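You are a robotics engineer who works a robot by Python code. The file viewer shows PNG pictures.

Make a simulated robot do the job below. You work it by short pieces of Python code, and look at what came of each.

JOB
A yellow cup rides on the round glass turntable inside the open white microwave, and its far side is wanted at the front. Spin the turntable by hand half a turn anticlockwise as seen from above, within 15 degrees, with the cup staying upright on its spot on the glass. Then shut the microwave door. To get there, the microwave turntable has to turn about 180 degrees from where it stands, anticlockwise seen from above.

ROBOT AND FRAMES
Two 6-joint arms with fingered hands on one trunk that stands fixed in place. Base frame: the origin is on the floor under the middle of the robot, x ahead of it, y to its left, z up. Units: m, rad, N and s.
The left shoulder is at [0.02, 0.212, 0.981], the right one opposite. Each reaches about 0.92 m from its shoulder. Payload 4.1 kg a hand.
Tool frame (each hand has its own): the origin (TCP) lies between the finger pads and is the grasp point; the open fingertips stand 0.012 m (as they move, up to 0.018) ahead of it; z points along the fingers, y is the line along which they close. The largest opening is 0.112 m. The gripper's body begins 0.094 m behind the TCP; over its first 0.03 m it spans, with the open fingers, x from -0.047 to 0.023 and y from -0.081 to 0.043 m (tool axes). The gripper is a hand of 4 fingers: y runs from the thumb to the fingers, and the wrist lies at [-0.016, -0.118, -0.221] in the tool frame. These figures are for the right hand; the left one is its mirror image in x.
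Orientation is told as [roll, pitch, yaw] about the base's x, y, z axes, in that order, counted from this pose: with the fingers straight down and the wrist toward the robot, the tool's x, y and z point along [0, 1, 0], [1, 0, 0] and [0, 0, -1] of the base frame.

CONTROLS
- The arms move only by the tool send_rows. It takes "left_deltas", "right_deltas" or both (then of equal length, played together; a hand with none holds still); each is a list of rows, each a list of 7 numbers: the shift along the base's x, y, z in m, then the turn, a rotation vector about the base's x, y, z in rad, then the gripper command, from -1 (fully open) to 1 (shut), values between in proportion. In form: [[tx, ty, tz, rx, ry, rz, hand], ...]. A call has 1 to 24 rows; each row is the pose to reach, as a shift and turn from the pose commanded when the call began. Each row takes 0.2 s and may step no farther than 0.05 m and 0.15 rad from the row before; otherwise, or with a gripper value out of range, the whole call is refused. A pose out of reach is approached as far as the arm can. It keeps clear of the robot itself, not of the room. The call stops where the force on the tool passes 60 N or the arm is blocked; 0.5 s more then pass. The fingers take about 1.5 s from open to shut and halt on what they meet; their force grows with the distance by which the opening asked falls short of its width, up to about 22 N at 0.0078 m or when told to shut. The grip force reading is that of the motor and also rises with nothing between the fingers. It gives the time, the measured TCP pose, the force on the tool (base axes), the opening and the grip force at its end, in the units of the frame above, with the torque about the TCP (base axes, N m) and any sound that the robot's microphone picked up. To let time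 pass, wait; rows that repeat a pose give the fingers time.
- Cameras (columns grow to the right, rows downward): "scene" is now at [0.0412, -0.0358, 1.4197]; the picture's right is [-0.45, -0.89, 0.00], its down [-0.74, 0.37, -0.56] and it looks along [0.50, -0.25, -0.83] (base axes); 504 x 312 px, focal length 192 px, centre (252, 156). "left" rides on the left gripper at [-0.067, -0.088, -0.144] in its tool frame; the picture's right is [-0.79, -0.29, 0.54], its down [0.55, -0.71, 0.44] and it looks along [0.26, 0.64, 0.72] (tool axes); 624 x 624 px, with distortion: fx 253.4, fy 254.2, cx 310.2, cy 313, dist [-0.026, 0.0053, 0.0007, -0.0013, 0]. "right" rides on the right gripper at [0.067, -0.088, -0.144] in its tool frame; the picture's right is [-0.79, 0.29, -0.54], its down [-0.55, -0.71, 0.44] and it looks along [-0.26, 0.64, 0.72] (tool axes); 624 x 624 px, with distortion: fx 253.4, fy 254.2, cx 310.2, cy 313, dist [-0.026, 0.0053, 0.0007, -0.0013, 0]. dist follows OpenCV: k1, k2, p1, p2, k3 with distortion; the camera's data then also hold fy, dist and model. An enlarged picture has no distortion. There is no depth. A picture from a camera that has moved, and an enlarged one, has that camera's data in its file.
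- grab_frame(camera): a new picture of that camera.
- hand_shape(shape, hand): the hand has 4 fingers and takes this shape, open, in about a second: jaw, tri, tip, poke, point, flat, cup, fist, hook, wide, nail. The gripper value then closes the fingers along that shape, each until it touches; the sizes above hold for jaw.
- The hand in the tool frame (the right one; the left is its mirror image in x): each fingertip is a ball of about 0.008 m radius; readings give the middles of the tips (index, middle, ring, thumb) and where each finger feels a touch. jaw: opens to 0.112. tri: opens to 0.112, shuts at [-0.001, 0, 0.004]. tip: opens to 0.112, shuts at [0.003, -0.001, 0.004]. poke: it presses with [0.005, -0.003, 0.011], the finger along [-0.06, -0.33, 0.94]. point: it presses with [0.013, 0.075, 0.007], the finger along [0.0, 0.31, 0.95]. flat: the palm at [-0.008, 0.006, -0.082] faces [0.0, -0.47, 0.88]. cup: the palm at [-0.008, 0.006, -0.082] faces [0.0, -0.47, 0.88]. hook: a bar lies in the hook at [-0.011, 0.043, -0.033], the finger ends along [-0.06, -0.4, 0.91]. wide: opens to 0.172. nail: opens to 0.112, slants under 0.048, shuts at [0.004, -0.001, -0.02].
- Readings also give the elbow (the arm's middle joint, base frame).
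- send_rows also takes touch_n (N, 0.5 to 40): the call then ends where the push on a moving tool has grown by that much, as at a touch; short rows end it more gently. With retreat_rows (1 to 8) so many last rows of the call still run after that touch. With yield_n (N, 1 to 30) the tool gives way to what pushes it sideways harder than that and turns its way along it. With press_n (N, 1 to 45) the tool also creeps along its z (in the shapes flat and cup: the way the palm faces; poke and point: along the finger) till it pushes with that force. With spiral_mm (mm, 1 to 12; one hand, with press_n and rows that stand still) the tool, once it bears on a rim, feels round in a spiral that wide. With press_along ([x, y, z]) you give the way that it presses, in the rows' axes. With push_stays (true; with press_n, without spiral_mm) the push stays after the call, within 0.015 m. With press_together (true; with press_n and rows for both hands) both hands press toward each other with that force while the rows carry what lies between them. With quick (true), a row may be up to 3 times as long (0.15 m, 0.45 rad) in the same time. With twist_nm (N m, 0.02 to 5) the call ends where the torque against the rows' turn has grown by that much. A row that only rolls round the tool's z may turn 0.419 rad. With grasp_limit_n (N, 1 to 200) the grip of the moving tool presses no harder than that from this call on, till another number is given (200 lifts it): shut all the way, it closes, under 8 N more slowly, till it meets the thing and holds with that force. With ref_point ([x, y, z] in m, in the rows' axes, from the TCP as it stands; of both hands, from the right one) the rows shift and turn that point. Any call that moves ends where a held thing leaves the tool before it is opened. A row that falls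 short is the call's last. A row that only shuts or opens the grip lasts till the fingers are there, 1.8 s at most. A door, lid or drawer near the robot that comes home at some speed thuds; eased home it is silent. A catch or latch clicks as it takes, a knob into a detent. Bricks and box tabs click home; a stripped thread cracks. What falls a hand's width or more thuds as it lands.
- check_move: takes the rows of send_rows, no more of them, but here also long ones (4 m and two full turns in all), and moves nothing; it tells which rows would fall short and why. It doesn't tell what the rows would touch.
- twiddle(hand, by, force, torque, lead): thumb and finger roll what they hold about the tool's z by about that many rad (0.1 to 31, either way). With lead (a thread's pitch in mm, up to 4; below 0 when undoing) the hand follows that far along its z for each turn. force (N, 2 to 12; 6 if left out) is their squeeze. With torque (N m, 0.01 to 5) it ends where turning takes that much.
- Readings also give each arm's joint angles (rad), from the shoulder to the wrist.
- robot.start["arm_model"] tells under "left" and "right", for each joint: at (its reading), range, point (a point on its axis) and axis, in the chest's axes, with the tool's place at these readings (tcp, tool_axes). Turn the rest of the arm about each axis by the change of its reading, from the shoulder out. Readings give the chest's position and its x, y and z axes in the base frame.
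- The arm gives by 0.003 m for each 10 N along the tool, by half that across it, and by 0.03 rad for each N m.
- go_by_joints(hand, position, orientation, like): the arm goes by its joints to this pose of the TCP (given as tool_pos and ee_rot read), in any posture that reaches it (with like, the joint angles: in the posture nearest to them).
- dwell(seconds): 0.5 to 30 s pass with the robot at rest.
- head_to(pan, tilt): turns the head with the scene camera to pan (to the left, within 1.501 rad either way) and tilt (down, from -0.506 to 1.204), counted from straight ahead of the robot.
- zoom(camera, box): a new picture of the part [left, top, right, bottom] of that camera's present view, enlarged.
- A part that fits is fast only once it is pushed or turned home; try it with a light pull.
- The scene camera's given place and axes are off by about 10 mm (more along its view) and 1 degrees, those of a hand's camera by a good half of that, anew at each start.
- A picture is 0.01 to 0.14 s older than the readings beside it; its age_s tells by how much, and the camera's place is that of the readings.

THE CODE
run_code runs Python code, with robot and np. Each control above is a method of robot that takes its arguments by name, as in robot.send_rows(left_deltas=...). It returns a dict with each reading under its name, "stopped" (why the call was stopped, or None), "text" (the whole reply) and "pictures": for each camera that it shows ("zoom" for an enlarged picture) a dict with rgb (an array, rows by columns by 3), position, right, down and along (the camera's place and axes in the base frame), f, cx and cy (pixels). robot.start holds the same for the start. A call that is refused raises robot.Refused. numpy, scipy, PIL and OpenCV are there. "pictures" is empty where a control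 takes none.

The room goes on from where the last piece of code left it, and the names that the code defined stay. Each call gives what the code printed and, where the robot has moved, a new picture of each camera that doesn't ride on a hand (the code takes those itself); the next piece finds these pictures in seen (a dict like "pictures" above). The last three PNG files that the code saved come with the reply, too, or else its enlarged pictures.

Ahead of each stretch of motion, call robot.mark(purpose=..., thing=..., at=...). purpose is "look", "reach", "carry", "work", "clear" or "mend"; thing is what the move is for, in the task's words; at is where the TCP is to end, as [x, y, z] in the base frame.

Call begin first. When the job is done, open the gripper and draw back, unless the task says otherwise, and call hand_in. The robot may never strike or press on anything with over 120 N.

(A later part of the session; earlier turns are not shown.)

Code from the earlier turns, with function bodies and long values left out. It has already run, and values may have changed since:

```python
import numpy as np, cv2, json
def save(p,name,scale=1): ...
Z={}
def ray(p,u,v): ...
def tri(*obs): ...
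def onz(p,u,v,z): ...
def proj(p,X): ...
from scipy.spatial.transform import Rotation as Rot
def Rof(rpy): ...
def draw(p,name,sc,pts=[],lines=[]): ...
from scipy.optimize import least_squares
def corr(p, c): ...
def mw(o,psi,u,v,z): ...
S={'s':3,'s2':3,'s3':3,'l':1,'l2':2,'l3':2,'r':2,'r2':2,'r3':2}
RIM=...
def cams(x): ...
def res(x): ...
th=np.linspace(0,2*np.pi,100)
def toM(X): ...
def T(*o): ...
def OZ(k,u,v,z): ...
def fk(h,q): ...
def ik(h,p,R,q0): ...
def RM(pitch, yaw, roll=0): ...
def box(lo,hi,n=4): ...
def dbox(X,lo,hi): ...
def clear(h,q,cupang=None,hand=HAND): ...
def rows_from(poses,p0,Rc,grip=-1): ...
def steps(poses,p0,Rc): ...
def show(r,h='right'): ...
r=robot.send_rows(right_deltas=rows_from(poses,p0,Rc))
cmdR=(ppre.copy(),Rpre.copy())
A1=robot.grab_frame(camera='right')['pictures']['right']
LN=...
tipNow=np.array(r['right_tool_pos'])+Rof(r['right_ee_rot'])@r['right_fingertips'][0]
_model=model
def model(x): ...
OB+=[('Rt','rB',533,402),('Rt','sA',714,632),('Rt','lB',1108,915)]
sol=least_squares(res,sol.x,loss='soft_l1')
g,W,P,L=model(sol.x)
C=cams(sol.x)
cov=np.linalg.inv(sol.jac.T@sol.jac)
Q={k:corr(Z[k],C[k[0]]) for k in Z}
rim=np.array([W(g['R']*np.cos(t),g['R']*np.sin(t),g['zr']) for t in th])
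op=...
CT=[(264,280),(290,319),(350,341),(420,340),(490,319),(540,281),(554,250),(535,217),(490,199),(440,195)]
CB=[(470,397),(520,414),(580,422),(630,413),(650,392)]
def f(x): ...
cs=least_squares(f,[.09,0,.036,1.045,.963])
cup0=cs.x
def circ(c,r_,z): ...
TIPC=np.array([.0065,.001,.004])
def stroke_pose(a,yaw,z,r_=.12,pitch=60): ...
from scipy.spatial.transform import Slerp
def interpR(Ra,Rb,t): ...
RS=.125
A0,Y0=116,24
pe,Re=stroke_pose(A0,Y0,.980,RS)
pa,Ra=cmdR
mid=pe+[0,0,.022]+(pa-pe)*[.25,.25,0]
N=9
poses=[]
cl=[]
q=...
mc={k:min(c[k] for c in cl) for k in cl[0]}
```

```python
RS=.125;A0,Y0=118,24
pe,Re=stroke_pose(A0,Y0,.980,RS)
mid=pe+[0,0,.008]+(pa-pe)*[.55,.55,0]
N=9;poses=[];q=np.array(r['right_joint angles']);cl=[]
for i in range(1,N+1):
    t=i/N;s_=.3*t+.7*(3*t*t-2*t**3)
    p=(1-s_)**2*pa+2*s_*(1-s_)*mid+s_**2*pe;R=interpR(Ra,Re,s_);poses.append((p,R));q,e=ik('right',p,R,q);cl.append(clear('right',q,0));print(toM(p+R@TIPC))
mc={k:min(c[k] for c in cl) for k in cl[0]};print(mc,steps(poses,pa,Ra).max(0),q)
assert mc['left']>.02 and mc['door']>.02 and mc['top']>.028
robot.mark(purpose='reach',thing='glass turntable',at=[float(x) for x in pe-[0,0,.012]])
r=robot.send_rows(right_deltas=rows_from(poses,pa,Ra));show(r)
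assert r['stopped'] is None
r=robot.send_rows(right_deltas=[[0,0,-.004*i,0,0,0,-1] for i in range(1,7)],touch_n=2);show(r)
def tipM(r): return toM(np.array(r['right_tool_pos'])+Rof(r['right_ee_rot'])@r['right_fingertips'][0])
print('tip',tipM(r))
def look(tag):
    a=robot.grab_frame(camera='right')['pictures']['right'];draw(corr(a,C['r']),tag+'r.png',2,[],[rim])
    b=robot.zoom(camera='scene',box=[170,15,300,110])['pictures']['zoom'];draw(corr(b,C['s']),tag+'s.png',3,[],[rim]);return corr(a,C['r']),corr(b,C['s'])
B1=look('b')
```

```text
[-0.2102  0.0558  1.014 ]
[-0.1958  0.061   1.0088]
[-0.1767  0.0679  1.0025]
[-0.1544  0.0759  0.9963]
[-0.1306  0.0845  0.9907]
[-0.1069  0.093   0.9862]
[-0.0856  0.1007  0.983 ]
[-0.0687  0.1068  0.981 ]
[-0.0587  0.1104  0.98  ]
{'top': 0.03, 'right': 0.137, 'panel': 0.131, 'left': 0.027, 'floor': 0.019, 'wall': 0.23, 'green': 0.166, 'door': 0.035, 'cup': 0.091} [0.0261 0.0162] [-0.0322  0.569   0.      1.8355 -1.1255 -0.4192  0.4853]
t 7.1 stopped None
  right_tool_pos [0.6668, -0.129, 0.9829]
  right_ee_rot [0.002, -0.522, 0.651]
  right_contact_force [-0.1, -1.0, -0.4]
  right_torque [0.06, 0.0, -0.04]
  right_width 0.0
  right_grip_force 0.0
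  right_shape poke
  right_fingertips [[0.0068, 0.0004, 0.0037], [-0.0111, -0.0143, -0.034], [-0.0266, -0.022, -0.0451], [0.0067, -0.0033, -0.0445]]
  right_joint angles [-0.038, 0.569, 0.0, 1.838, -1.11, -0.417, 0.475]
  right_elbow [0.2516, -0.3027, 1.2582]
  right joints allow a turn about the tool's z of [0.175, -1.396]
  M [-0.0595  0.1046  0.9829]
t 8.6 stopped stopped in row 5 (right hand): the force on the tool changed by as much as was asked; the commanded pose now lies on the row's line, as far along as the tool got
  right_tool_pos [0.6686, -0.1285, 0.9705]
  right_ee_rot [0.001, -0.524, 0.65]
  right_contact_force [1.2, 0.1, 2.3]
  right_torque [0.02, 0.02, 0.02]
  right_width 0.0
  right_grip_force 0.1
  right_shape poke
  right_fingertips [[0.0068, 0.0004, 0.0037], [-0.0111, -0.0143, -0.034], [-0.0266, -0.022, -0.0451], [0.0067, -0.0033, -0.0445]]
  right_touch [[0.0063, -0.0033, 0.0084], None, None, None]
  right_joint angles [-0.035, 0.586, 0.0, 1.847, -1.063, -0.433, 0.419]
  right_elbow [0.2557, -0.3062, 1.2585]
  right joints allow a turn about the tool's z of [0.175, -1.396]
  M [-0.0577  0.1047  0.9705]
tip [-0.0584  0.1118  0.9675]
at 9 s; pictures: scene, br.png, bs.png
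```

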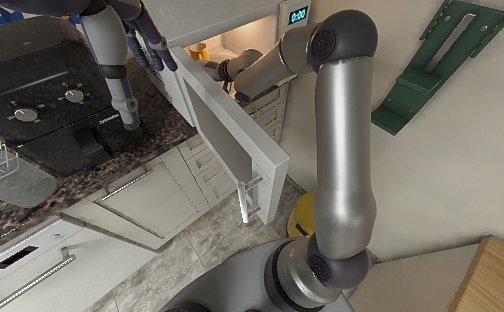

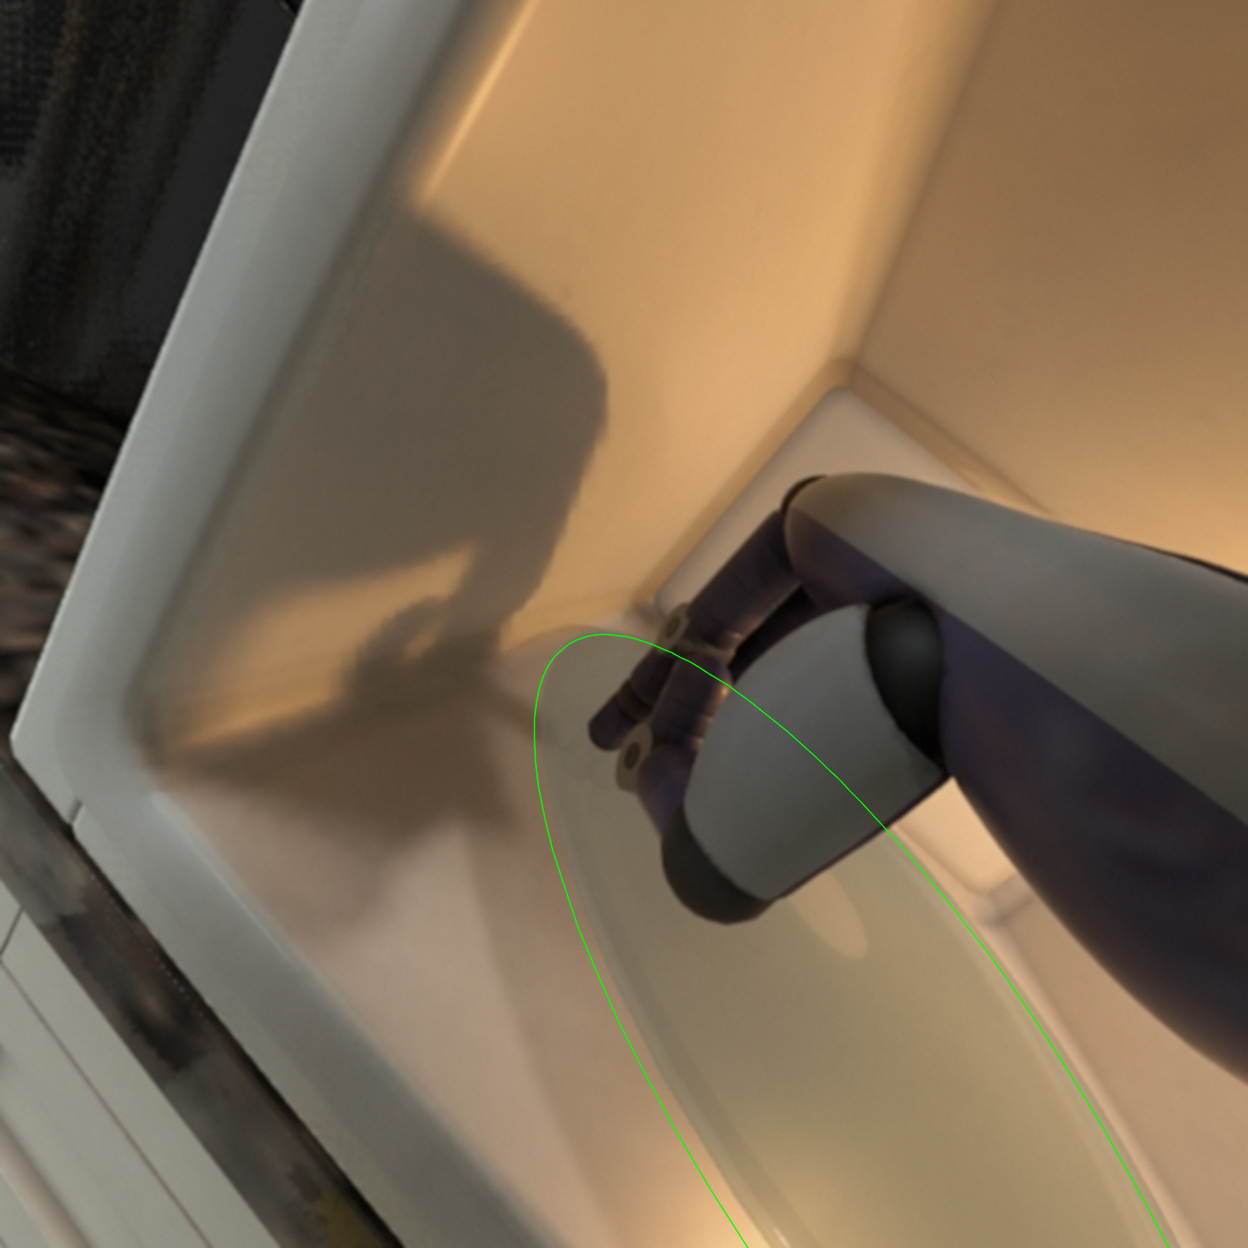

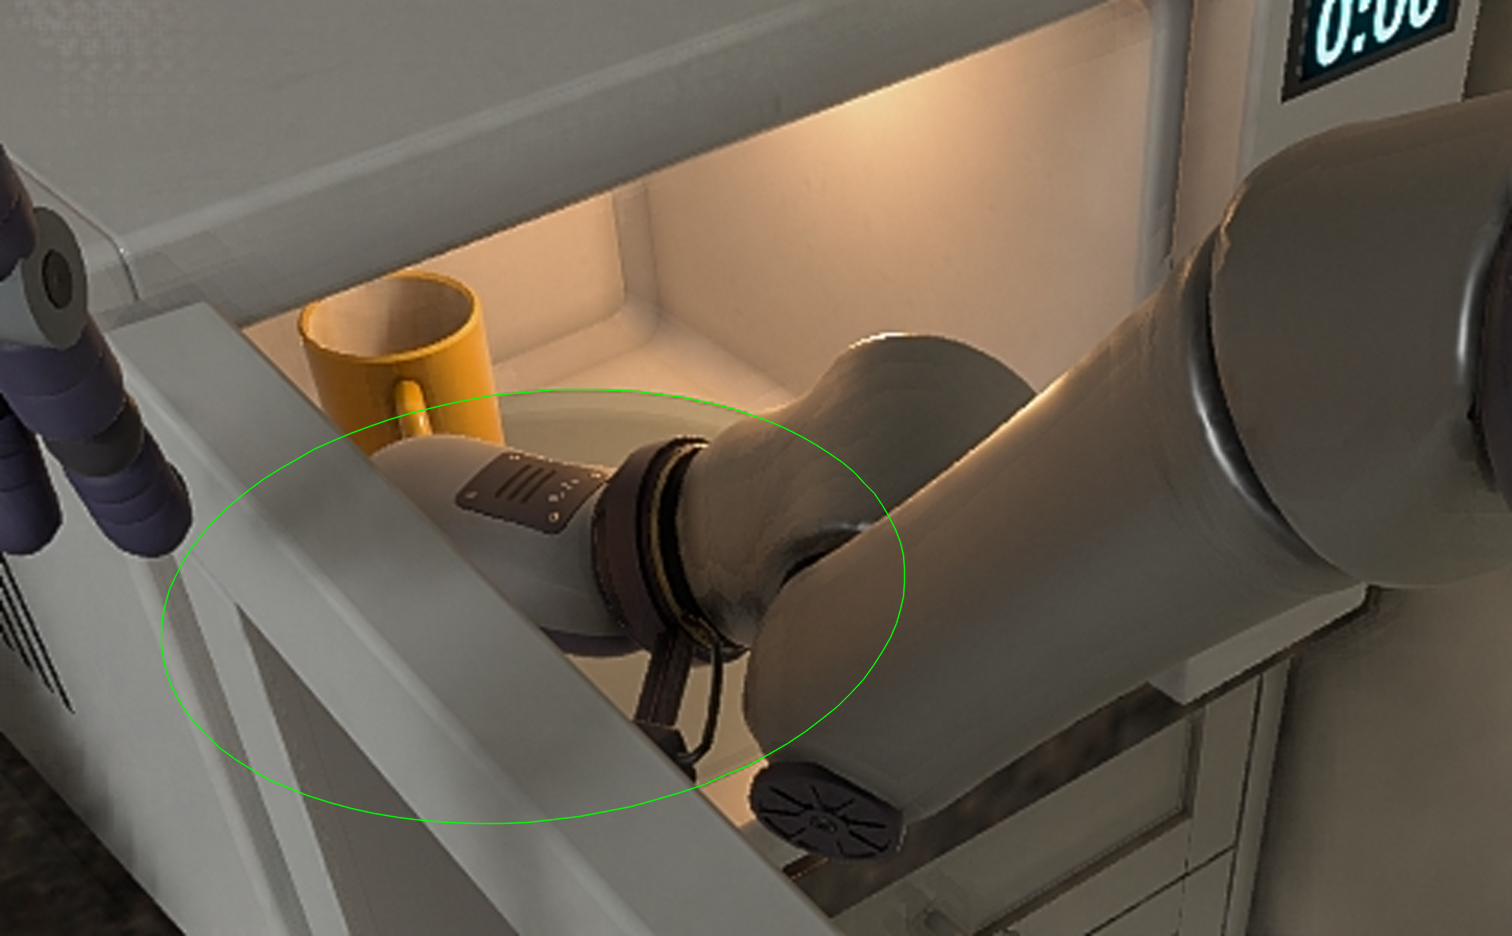

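```python
def stroke_rows(a0,y0,a1,y1,r_,N,z=.9675):
    ps,Rs=stroke_pose(a0,y0,z,r_);poses=[]
    for i in range(1,N+1):
        t=i/N;s_=.25*t+.75*(3*t*t-2*t**3)
        poses.append(stroke_pose(a0+(a1-a0)*s_,y0+(y1-y0)*s_,z,r_))
    return rows_from(poses,ps,Rs),poses,steps(poses,ps,Rs).max(0)
A1_,Y1=224,-3
rows,poses,ms=stroke_rows(A0,Y0,A1_,Y1,RS,20)
q=np.array(r['right_joint angles']);cl=[]
for p,R in poses: q,e=ik('right',p,R,q);cl.append(clear('right',q))
print({k:min(c[k] for c in cl) for k in cl[0]},ms)
robot.mark(purpose='work',thing='glass turntable',at=[float(x) for x in poses[-1][0]])
r=robot.send_rows(right_deltas=rows,press_n=4,press_along=[0,0,-1]);show(r);print('tip',tipM(r))
print(r['text'][:400])
B2=look('c')
lC=corr(robot.zoom(camera='left',box=[255,190,365,290])['pictures']['zoom'],C['l']);draw(lC,'cl.png',2,[],[rim])
```

```text
{'top': 0.055, 'right': 0.021, 'panel': 0.036, 'left': 0.029, 'floor': 0.006, 'wall': 0.176, 'green': 0.161, 'door': 0.037} [0.0158 0.0323]
t 13.0 stopped None
  right_tool_pos [0.6803, -0.3285, 0.971]
  right_ee_rot [0.004, -0.527, 0.183]
  right_contact_force [-1.0, -0.7, 2.8]
  right_torque [0.04, 0.0, 0.01]
  right_width 0.0
  right_grip_force 0.1
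  right_shape poke
  right_fingertips [[0.0057, -0.0008, 0.0031], [-0.0111, -0.0143, -0.034], [-0.0266, -0.022, -0.0451], [0.0067, -0.0033, -0.0445]]
  right_touch [[0.0074, -0.0025, 0.0098], None, None, None]
  right_joint angles [0.14, 0.501, 0.0, 1.789, -0.506, -0.316, 0.037]
  right_elbow [0.2284, -0.3463, 1.2594]
  right joints allow a turn about the tool's z of [0.0, 0.0]
  M [-0.0926 -0.0926  0.971 ]
tip [-0.0914 -0.0869  0.9679]
time_s: 13.0
left_tool_pos: [0.3194, -0.0191, 1.2389]
left_ee_rot: [0.001, -0.001, -0.542]
left_contact_force: [-0.3, -0.2, -0.5]
left_torque: [0.0, -0.02, -0.02]
left_width: 0.1118
left_grip_force: 0.2
left_shape: jaw
left_fingertips: [[-0.0122, 0.0628, 0.0038], [0.0109, 0.0645, 0.0035], [0.0337, 0.0635, -0.0001], [0.0001, -0.0635, 0.0023]]
left_joint angles: [-1.127, 0.126, 0.0, 1.564, -0.508, 1
at 13 s; pictures: scene, cr.png, cs.png, cl.png
```

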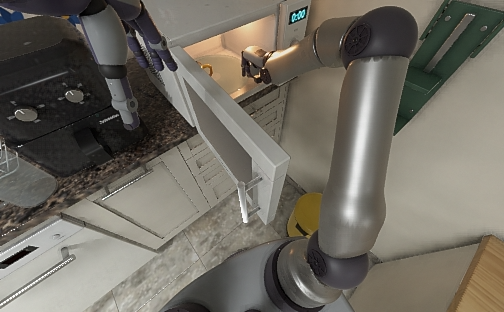

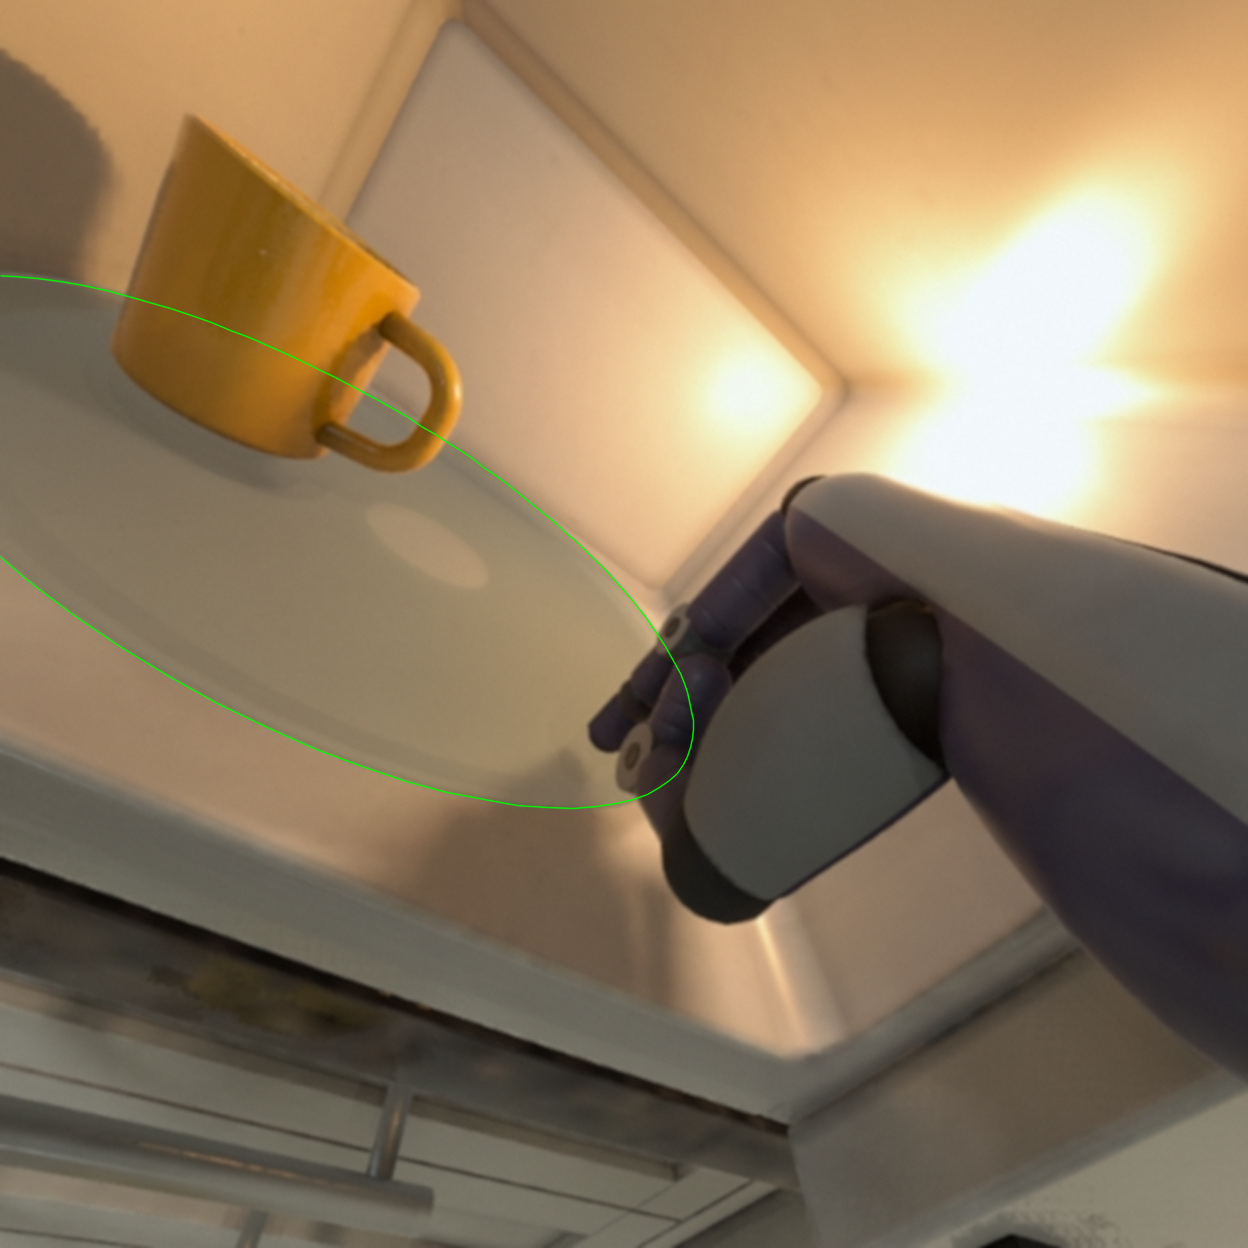

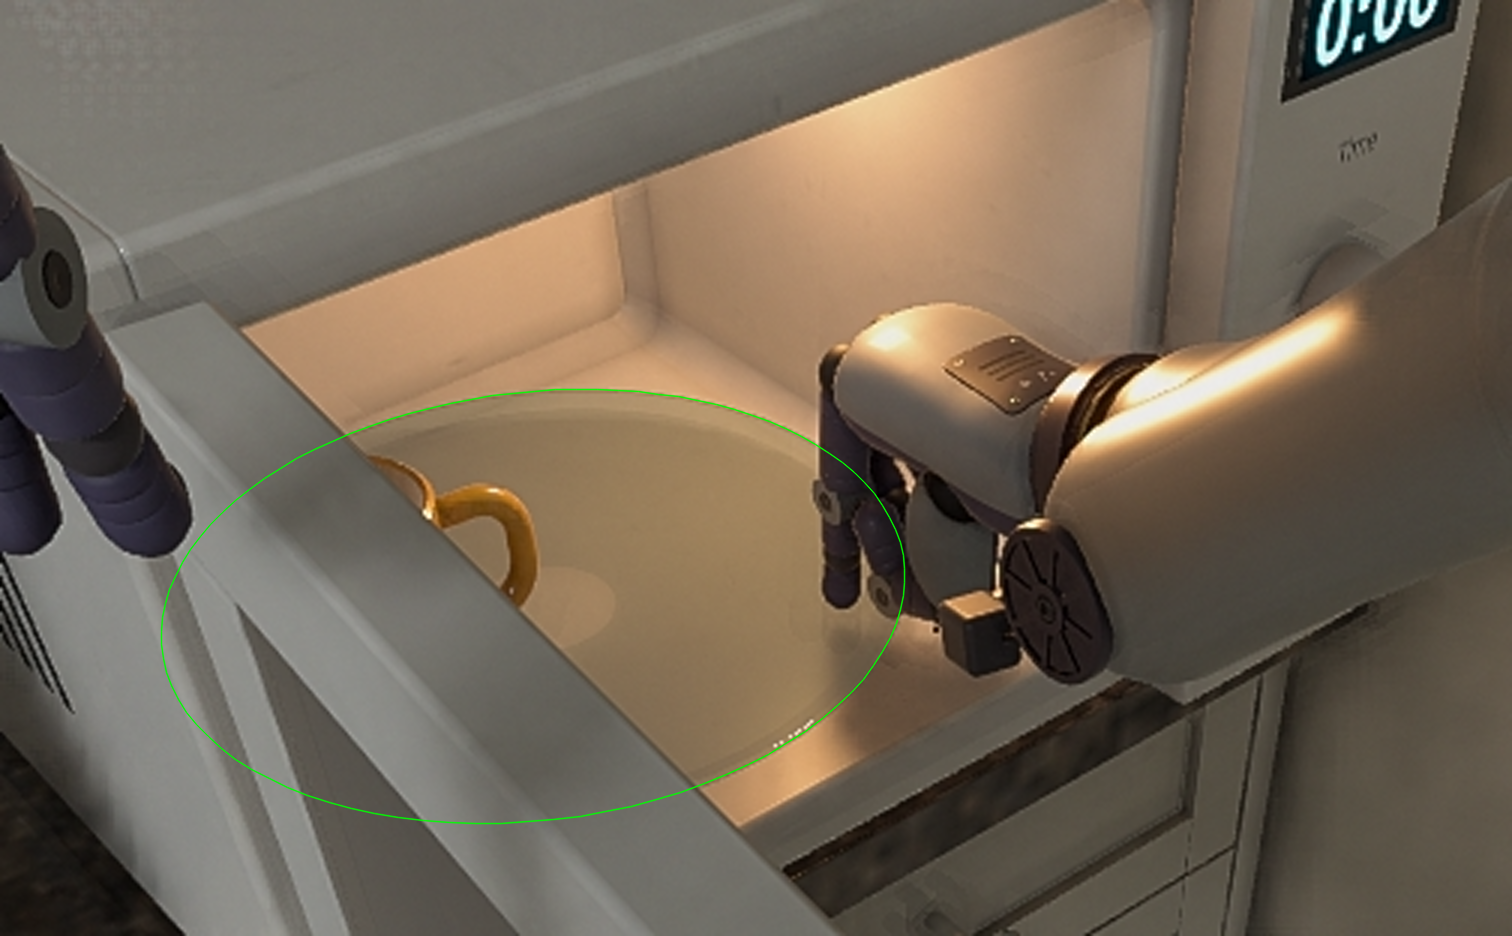

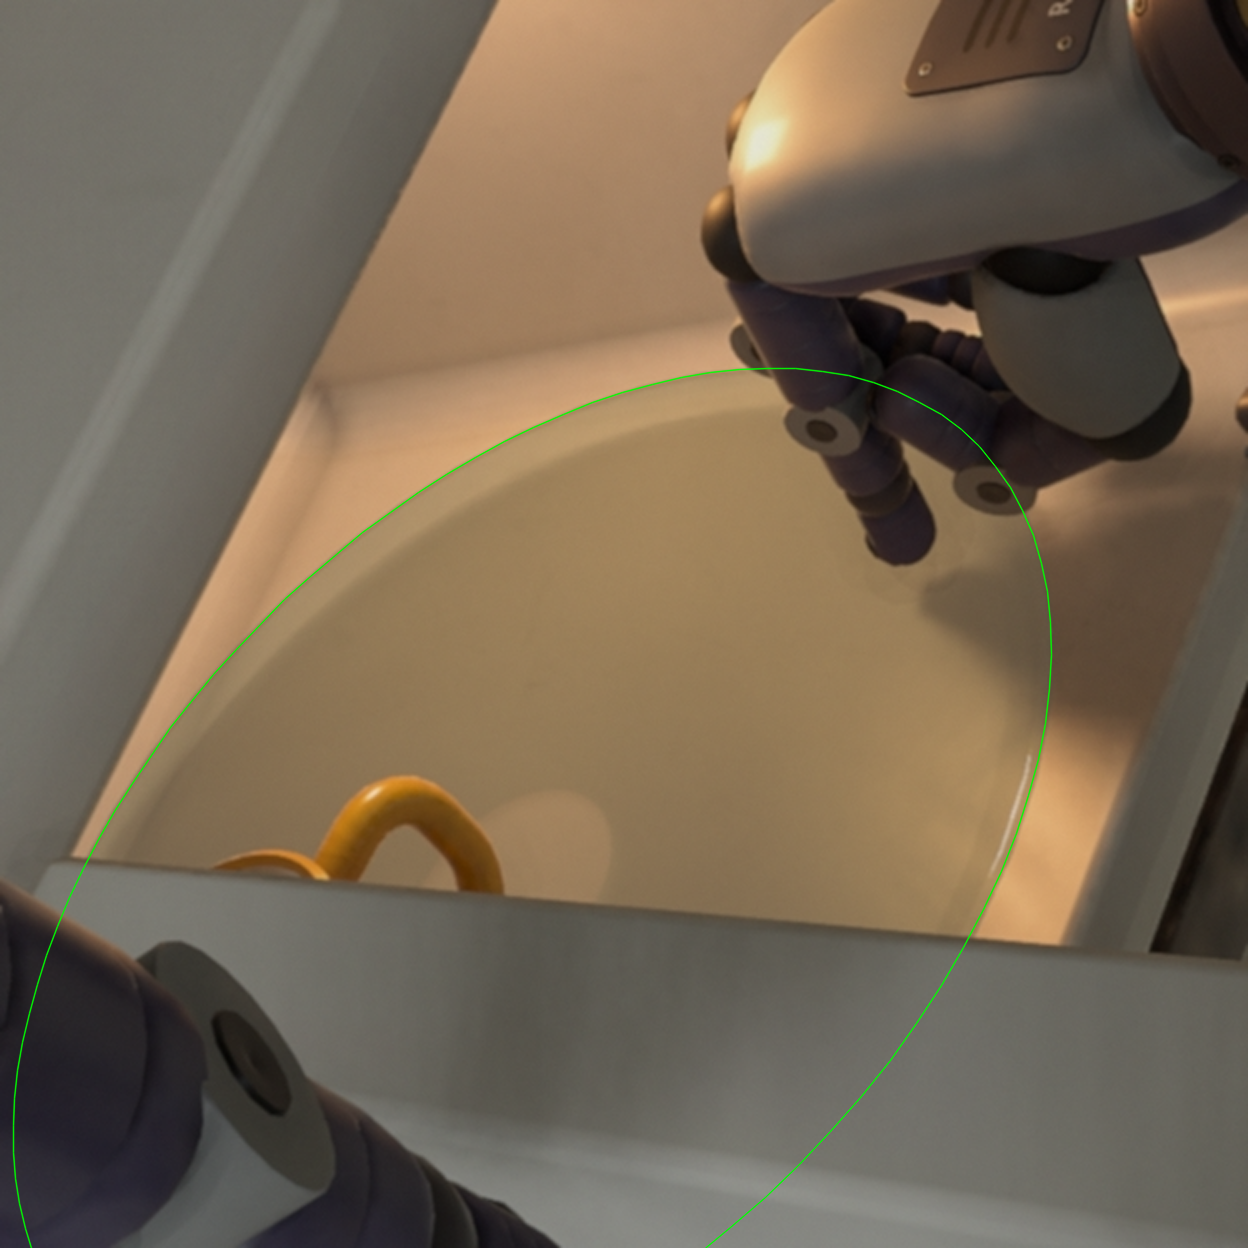

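```python
def cupfit(p,sc,Lp,Rp,base,x0):
    def f(x):
        o=[]
        for sg,pts in((1,Lp),(-1,Rp)):
            for u,v in pts:
                a,d=ray(p,u/sc,v/sc);b=toM(a+d)[:2]-toM(a)[:2];a=toM(a)[:2];b/=np.linalg.norm(b)
                o.append((b[1]*(x[0]-a[0])-b[0]*(x[1]-a[1]))*sg-.036)
        o+=[np.linalg.norm(toM(onz(p,u/sc,v/sc,.963))[:2]-x)-.034 for u,v in base]
        return np.array(o)
    s_=least_squares(f,x0);return s_.x,np.linalg.norm(s_.x),np.degrees(np.arctan2(s_.x[1],s_.x[0])),s_.fun
c1=cupfit(B2[0],2,[(180,143),(150,230),(120,322)],[(408,313),(345,420)],[(135,385),(200,425),(270,453)],[-.02,.08]);print(c1)
X,e=tri((B2[0],392/2,326/2),(B2[1],445/3,512/3),(lC,338/2,866/2));print('handle root',toM(X),e)
hr=toM(X);print('handle dir',np.degrees(np.arctan2(*(hr[:2]-c1[0])[::-1])), 'root angle',np.degrees(np.arctan2(hr[1],hr[0])),'start',np.degrees(np.arctan2(.0128,.0533)))
draw(B2[0],'cr.png',2,[],[rim,circ(c1[0],.0363,1.0363),circ(c1[0],.0363,.963)])
```

```text
(array([-0.0176,  0.0849]), np.float64(0.08671747235066807), np.float64(101.70173748253083), array([-0.0008, -0.001 , -0.0017, -0.0005, -0.0019,  0.0012,  0.0003,
       -0.0004]))
handle root [-0.0294  0.0461  1.0244] [0.0009, 0.0001, 0.001]
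handle dir -106.86441425433061 root angle 122.51648766624238 start 13.503864378380207
at 13 s; pictures: cr.png
```

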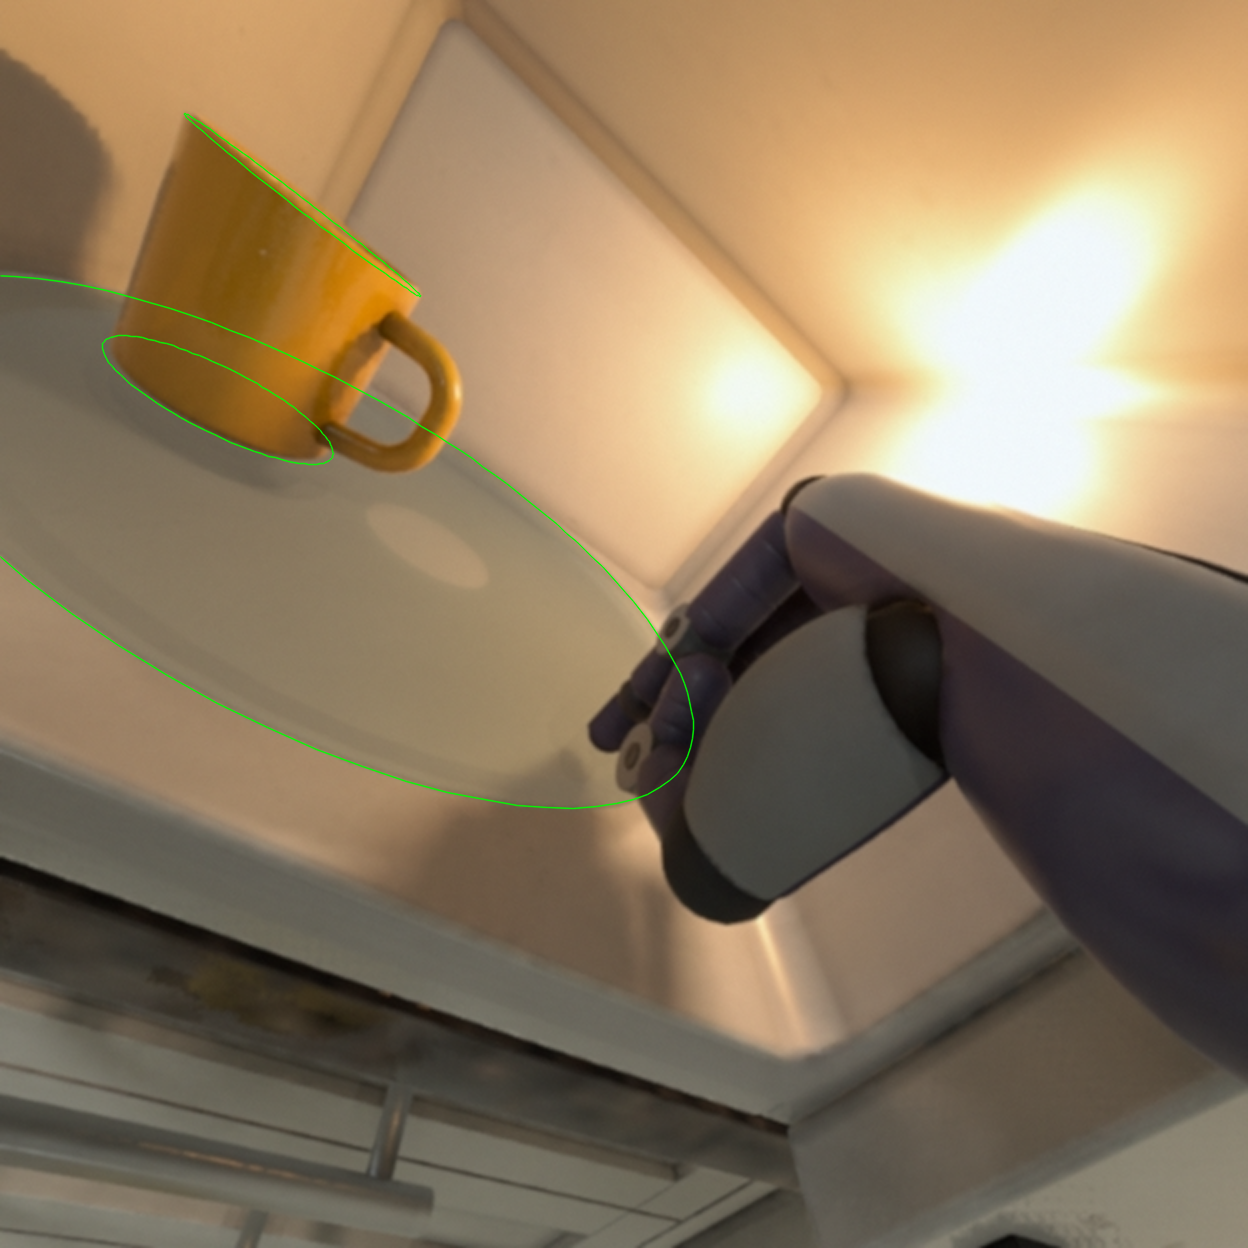

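```python
RS2=.127;A2,Y2,A3,Y3=147,12,226,-6
ps,Rs=stroke_pose(A1_,Y1,.968,RS)
N=11;poses=[];q=np.array(r['right_joint angles']);cl=[]
ss=[0,.04,.14,.28,.44,.60,.75,.87,.95,.99,1];zz=[.977,.984,.987,.988,.988,.988,.987,.985,.982,.978,.974]
for s_,z in zip(ss,zz):
    p,R=stroke_pose(A1_+(A2-A1_)*s_,Y1+(Y2-Y1)*s_,z,RS+(RS2-RS)*s_+.004*np.sin(np.pi*s_));poses.append((p,R));q,e=ik('right',p,R,q);cl.append(clear('right',q,102))
mc={k:min(c[k] for c in cl) for k in cl[0]};print(mc,steps(poses,ps,Rs).max(0))
rows2,poses2,ms=stroke_rows(A2,Y2,A3,Y3,RS2,16);cl=[]
for (p,R) in poses2:
    q,e=ik('right',p,R,q);t_=toM(p+R@TIPC);cl.append(clear('right',q,np.degrees(np.arctan2(t_[1],t_[0]))%360-46))
mc2={k:min(c[k] for c in cl) for k in cl[0]};print(mc2,ms)
assert mc['cup']>.012 and mc2['cup']>.012 and mc2['right']>.012
robot.mark(purpose='reach',thing='glass turntable',at=[float(x) for x in poses[-1][0]-[0,0,.006]])
r=robot.send_rows(right_deltas=rows_from(poses,ps,Rs));print(r['stopped'],tipM(r),r['right_contact_force'])
assert r['stopped'] is None
r=robot.send_rows(right_deltas=[[0,0,-.004*i,0,0,0,-1] for i in range(1,5)],touch_n=2);show(r);print('tip',tipM(r))
B3=look('d')
```

```text
{'top': 0.036, 'right': 0.021, 'panel': 0.036, 'left': 0.073, 'floor': 0.013, 'wall': 0.176, 'green': 0.162, 'door': 0.049, 'cup': 0.024} [0.0278 0.0419]
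{'top': 0.056, 'right': 0.017, 'panel': 0.035, 'left': 0.076, 'floor': 0.006, 'wall': 0.175, 'green': 0.167, 'door': 0.051, 'cup': 0.019} [0.0149 0.0269]
None [-0.1094  0.0675  0.9711] [0.0, -0.8, -0.9]
t 16.7 stopped stopped in row 3 (right hand): the force on the tool changed by as much as was asked; the commanded pose now lies on the row's line, as far along as the tool got
  right_tool_pos [0.63, -0.1812, 0.9718]
  right_ee_rot [-0.004, -0.524, 0.443]
  right_contact_force [0.6, 0.1, 1.7]
  right_torque [0.0, -0.05, -0.01]
  right_width 0.0
  right_grip_force 0.0
  right_shape poke
  right_fingertips [[0.0057, -0.0008, 0.0031], [-0.0111, -0.0143, -0.034], [-0.0266, -0.022, -0.0451], [0.0067, -0.0033, -0.0445]]
  right_touch [[0.0055, -0.0035, 0.0092], None, None, None]
  right_joint angles [-0.065, 0.45, 0.0, 2.014, -0.482, -0.4, -0.026]
  right_elbow [0.2144, -0.3106, 1.2884]
  right joints allow a turn about the tool's z of [0.175, -1.92]
  M [-0.1074  0.0624  0.9718]
tip [-0.1077  0.0681  0.9687]
at 17 s; pictures: scene, dr.png, ds.png
```

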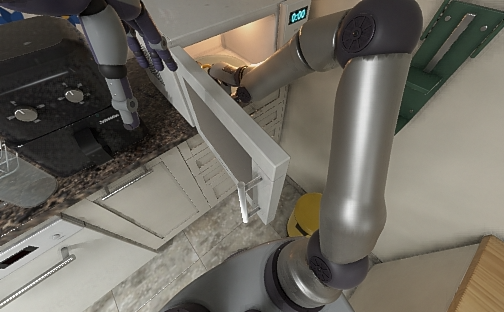

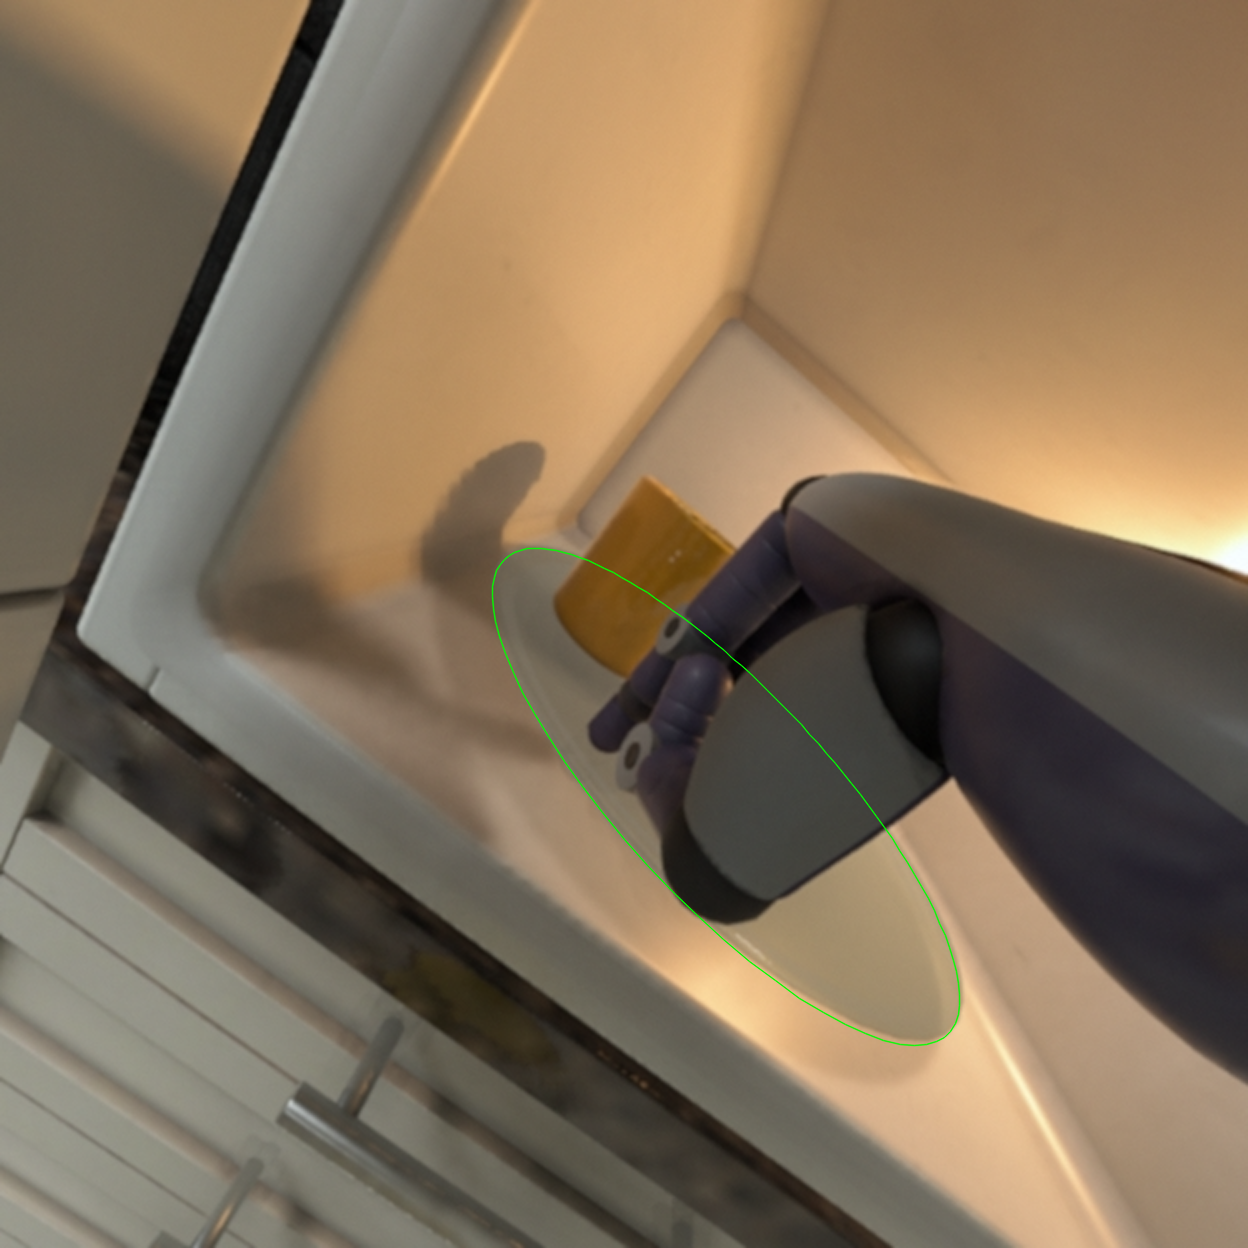

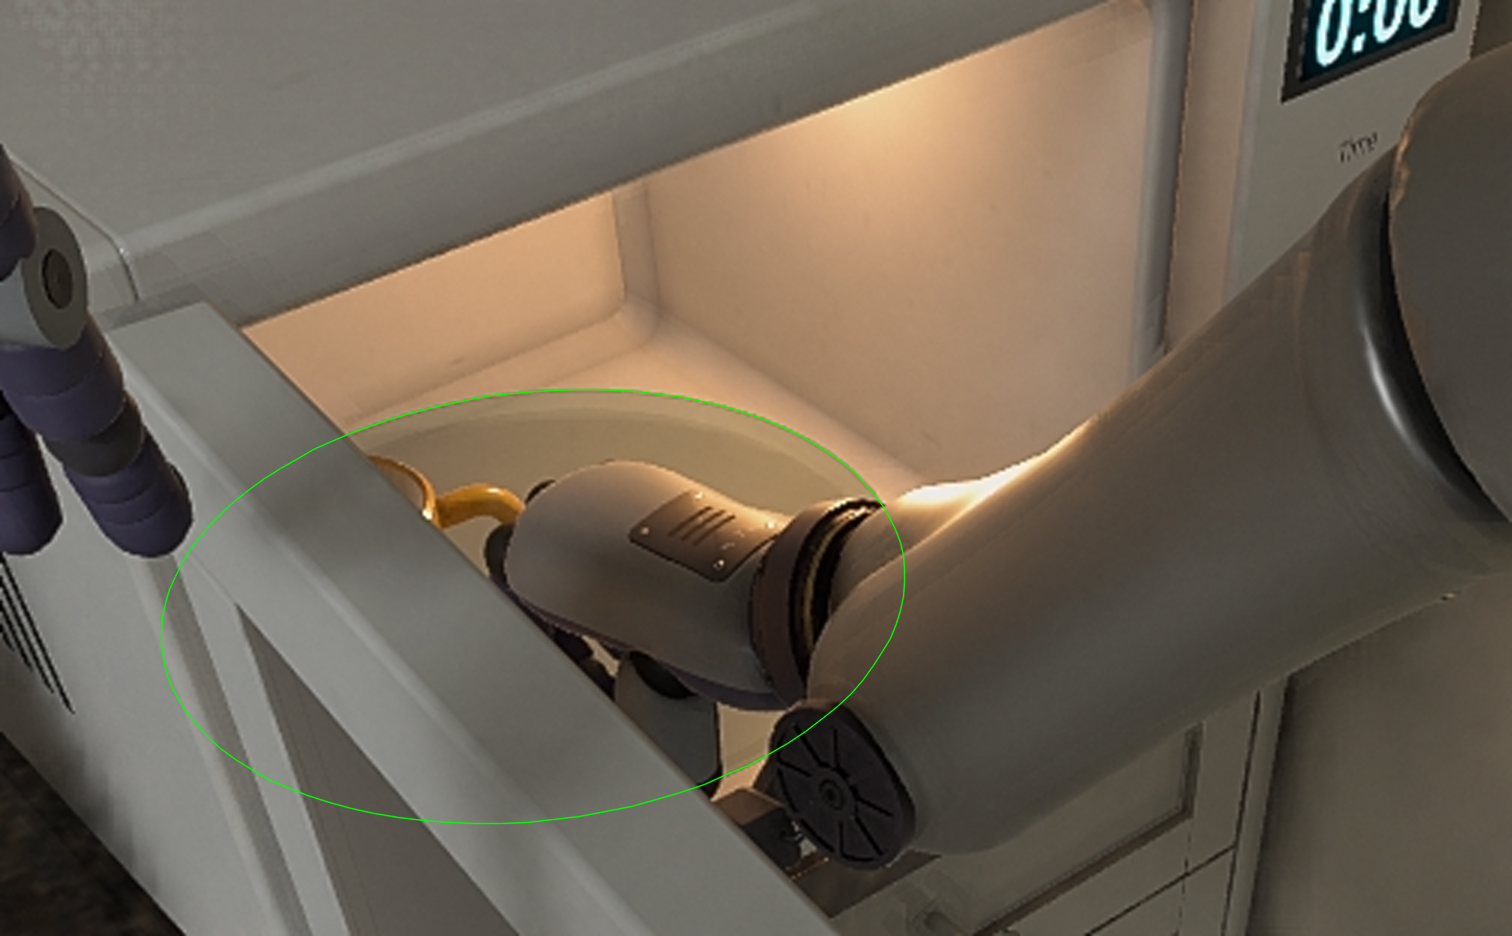

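```python
robot.mark(purpose='work',thing='glass turntable',at=[float(x) for x in poses2[-1][0]])
r=robot.send_rows(right_deltas=rows2,press_n=4,press_along=[0,0,-1]);show(r);print('tip',tipM(r))
B4=look('e')
ang=np.radians(178.7);ct=.0862*np.array([np.cos(ang),np.sin(ang)])
draw(B4[0],'er.png',2,[],[rim,circ(ct,.0363,1.0363),circ(ct,.0363,.963)])
draw(B4[1],'es.png',3,[],[rim,circ(ct,.0363,1.0363),circ(ct,.0363,.963)])
lE=corr(robot.zoom(camera='left',box=[255,190,365,290])['pictures']['zoom'],C['l']);draw(lE,'el.png',2,[],[rim,circ(ct,.0363,1.0363)])
```

```text
t 20.3 stopped None
  right_tool_pos [0.6822, -0.3313, 0.9711]
  right_ee_rot [0.004, -0.528, 0.132]
  right_contact_force [-0.6, -0.2, 3.3]
  right_torque [0.04, -0.02, 0.02]
  right_width 0.0
  right_grip_force 0.1
  right_shape poke
  right_fingertips [[0.0057, -0.0012, 0.0028], [-0.0111, -0.0143, -0.034], [-0.0266, -0.022, -0.0451], [0.0067, -0.0033, -0.0445]]
  right_touch [[0.0076, -0.0027, 0.0086], None, None, None]
  right_joint angles [0.119, 0.504, 0.0, 1.763, -0.325, -0.291, -0.106]
  right_elbow [0.2288, -0.341, 1.2621]
  right joints allow a turn about the tool's z of [0.0, 0.0]
  M [-0.0914 -0.0957  0.9711]
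tip [-0.0904 -0.0901  0.9681]
at 20 s; pictures: scene, er.png, es.png, el.png
```

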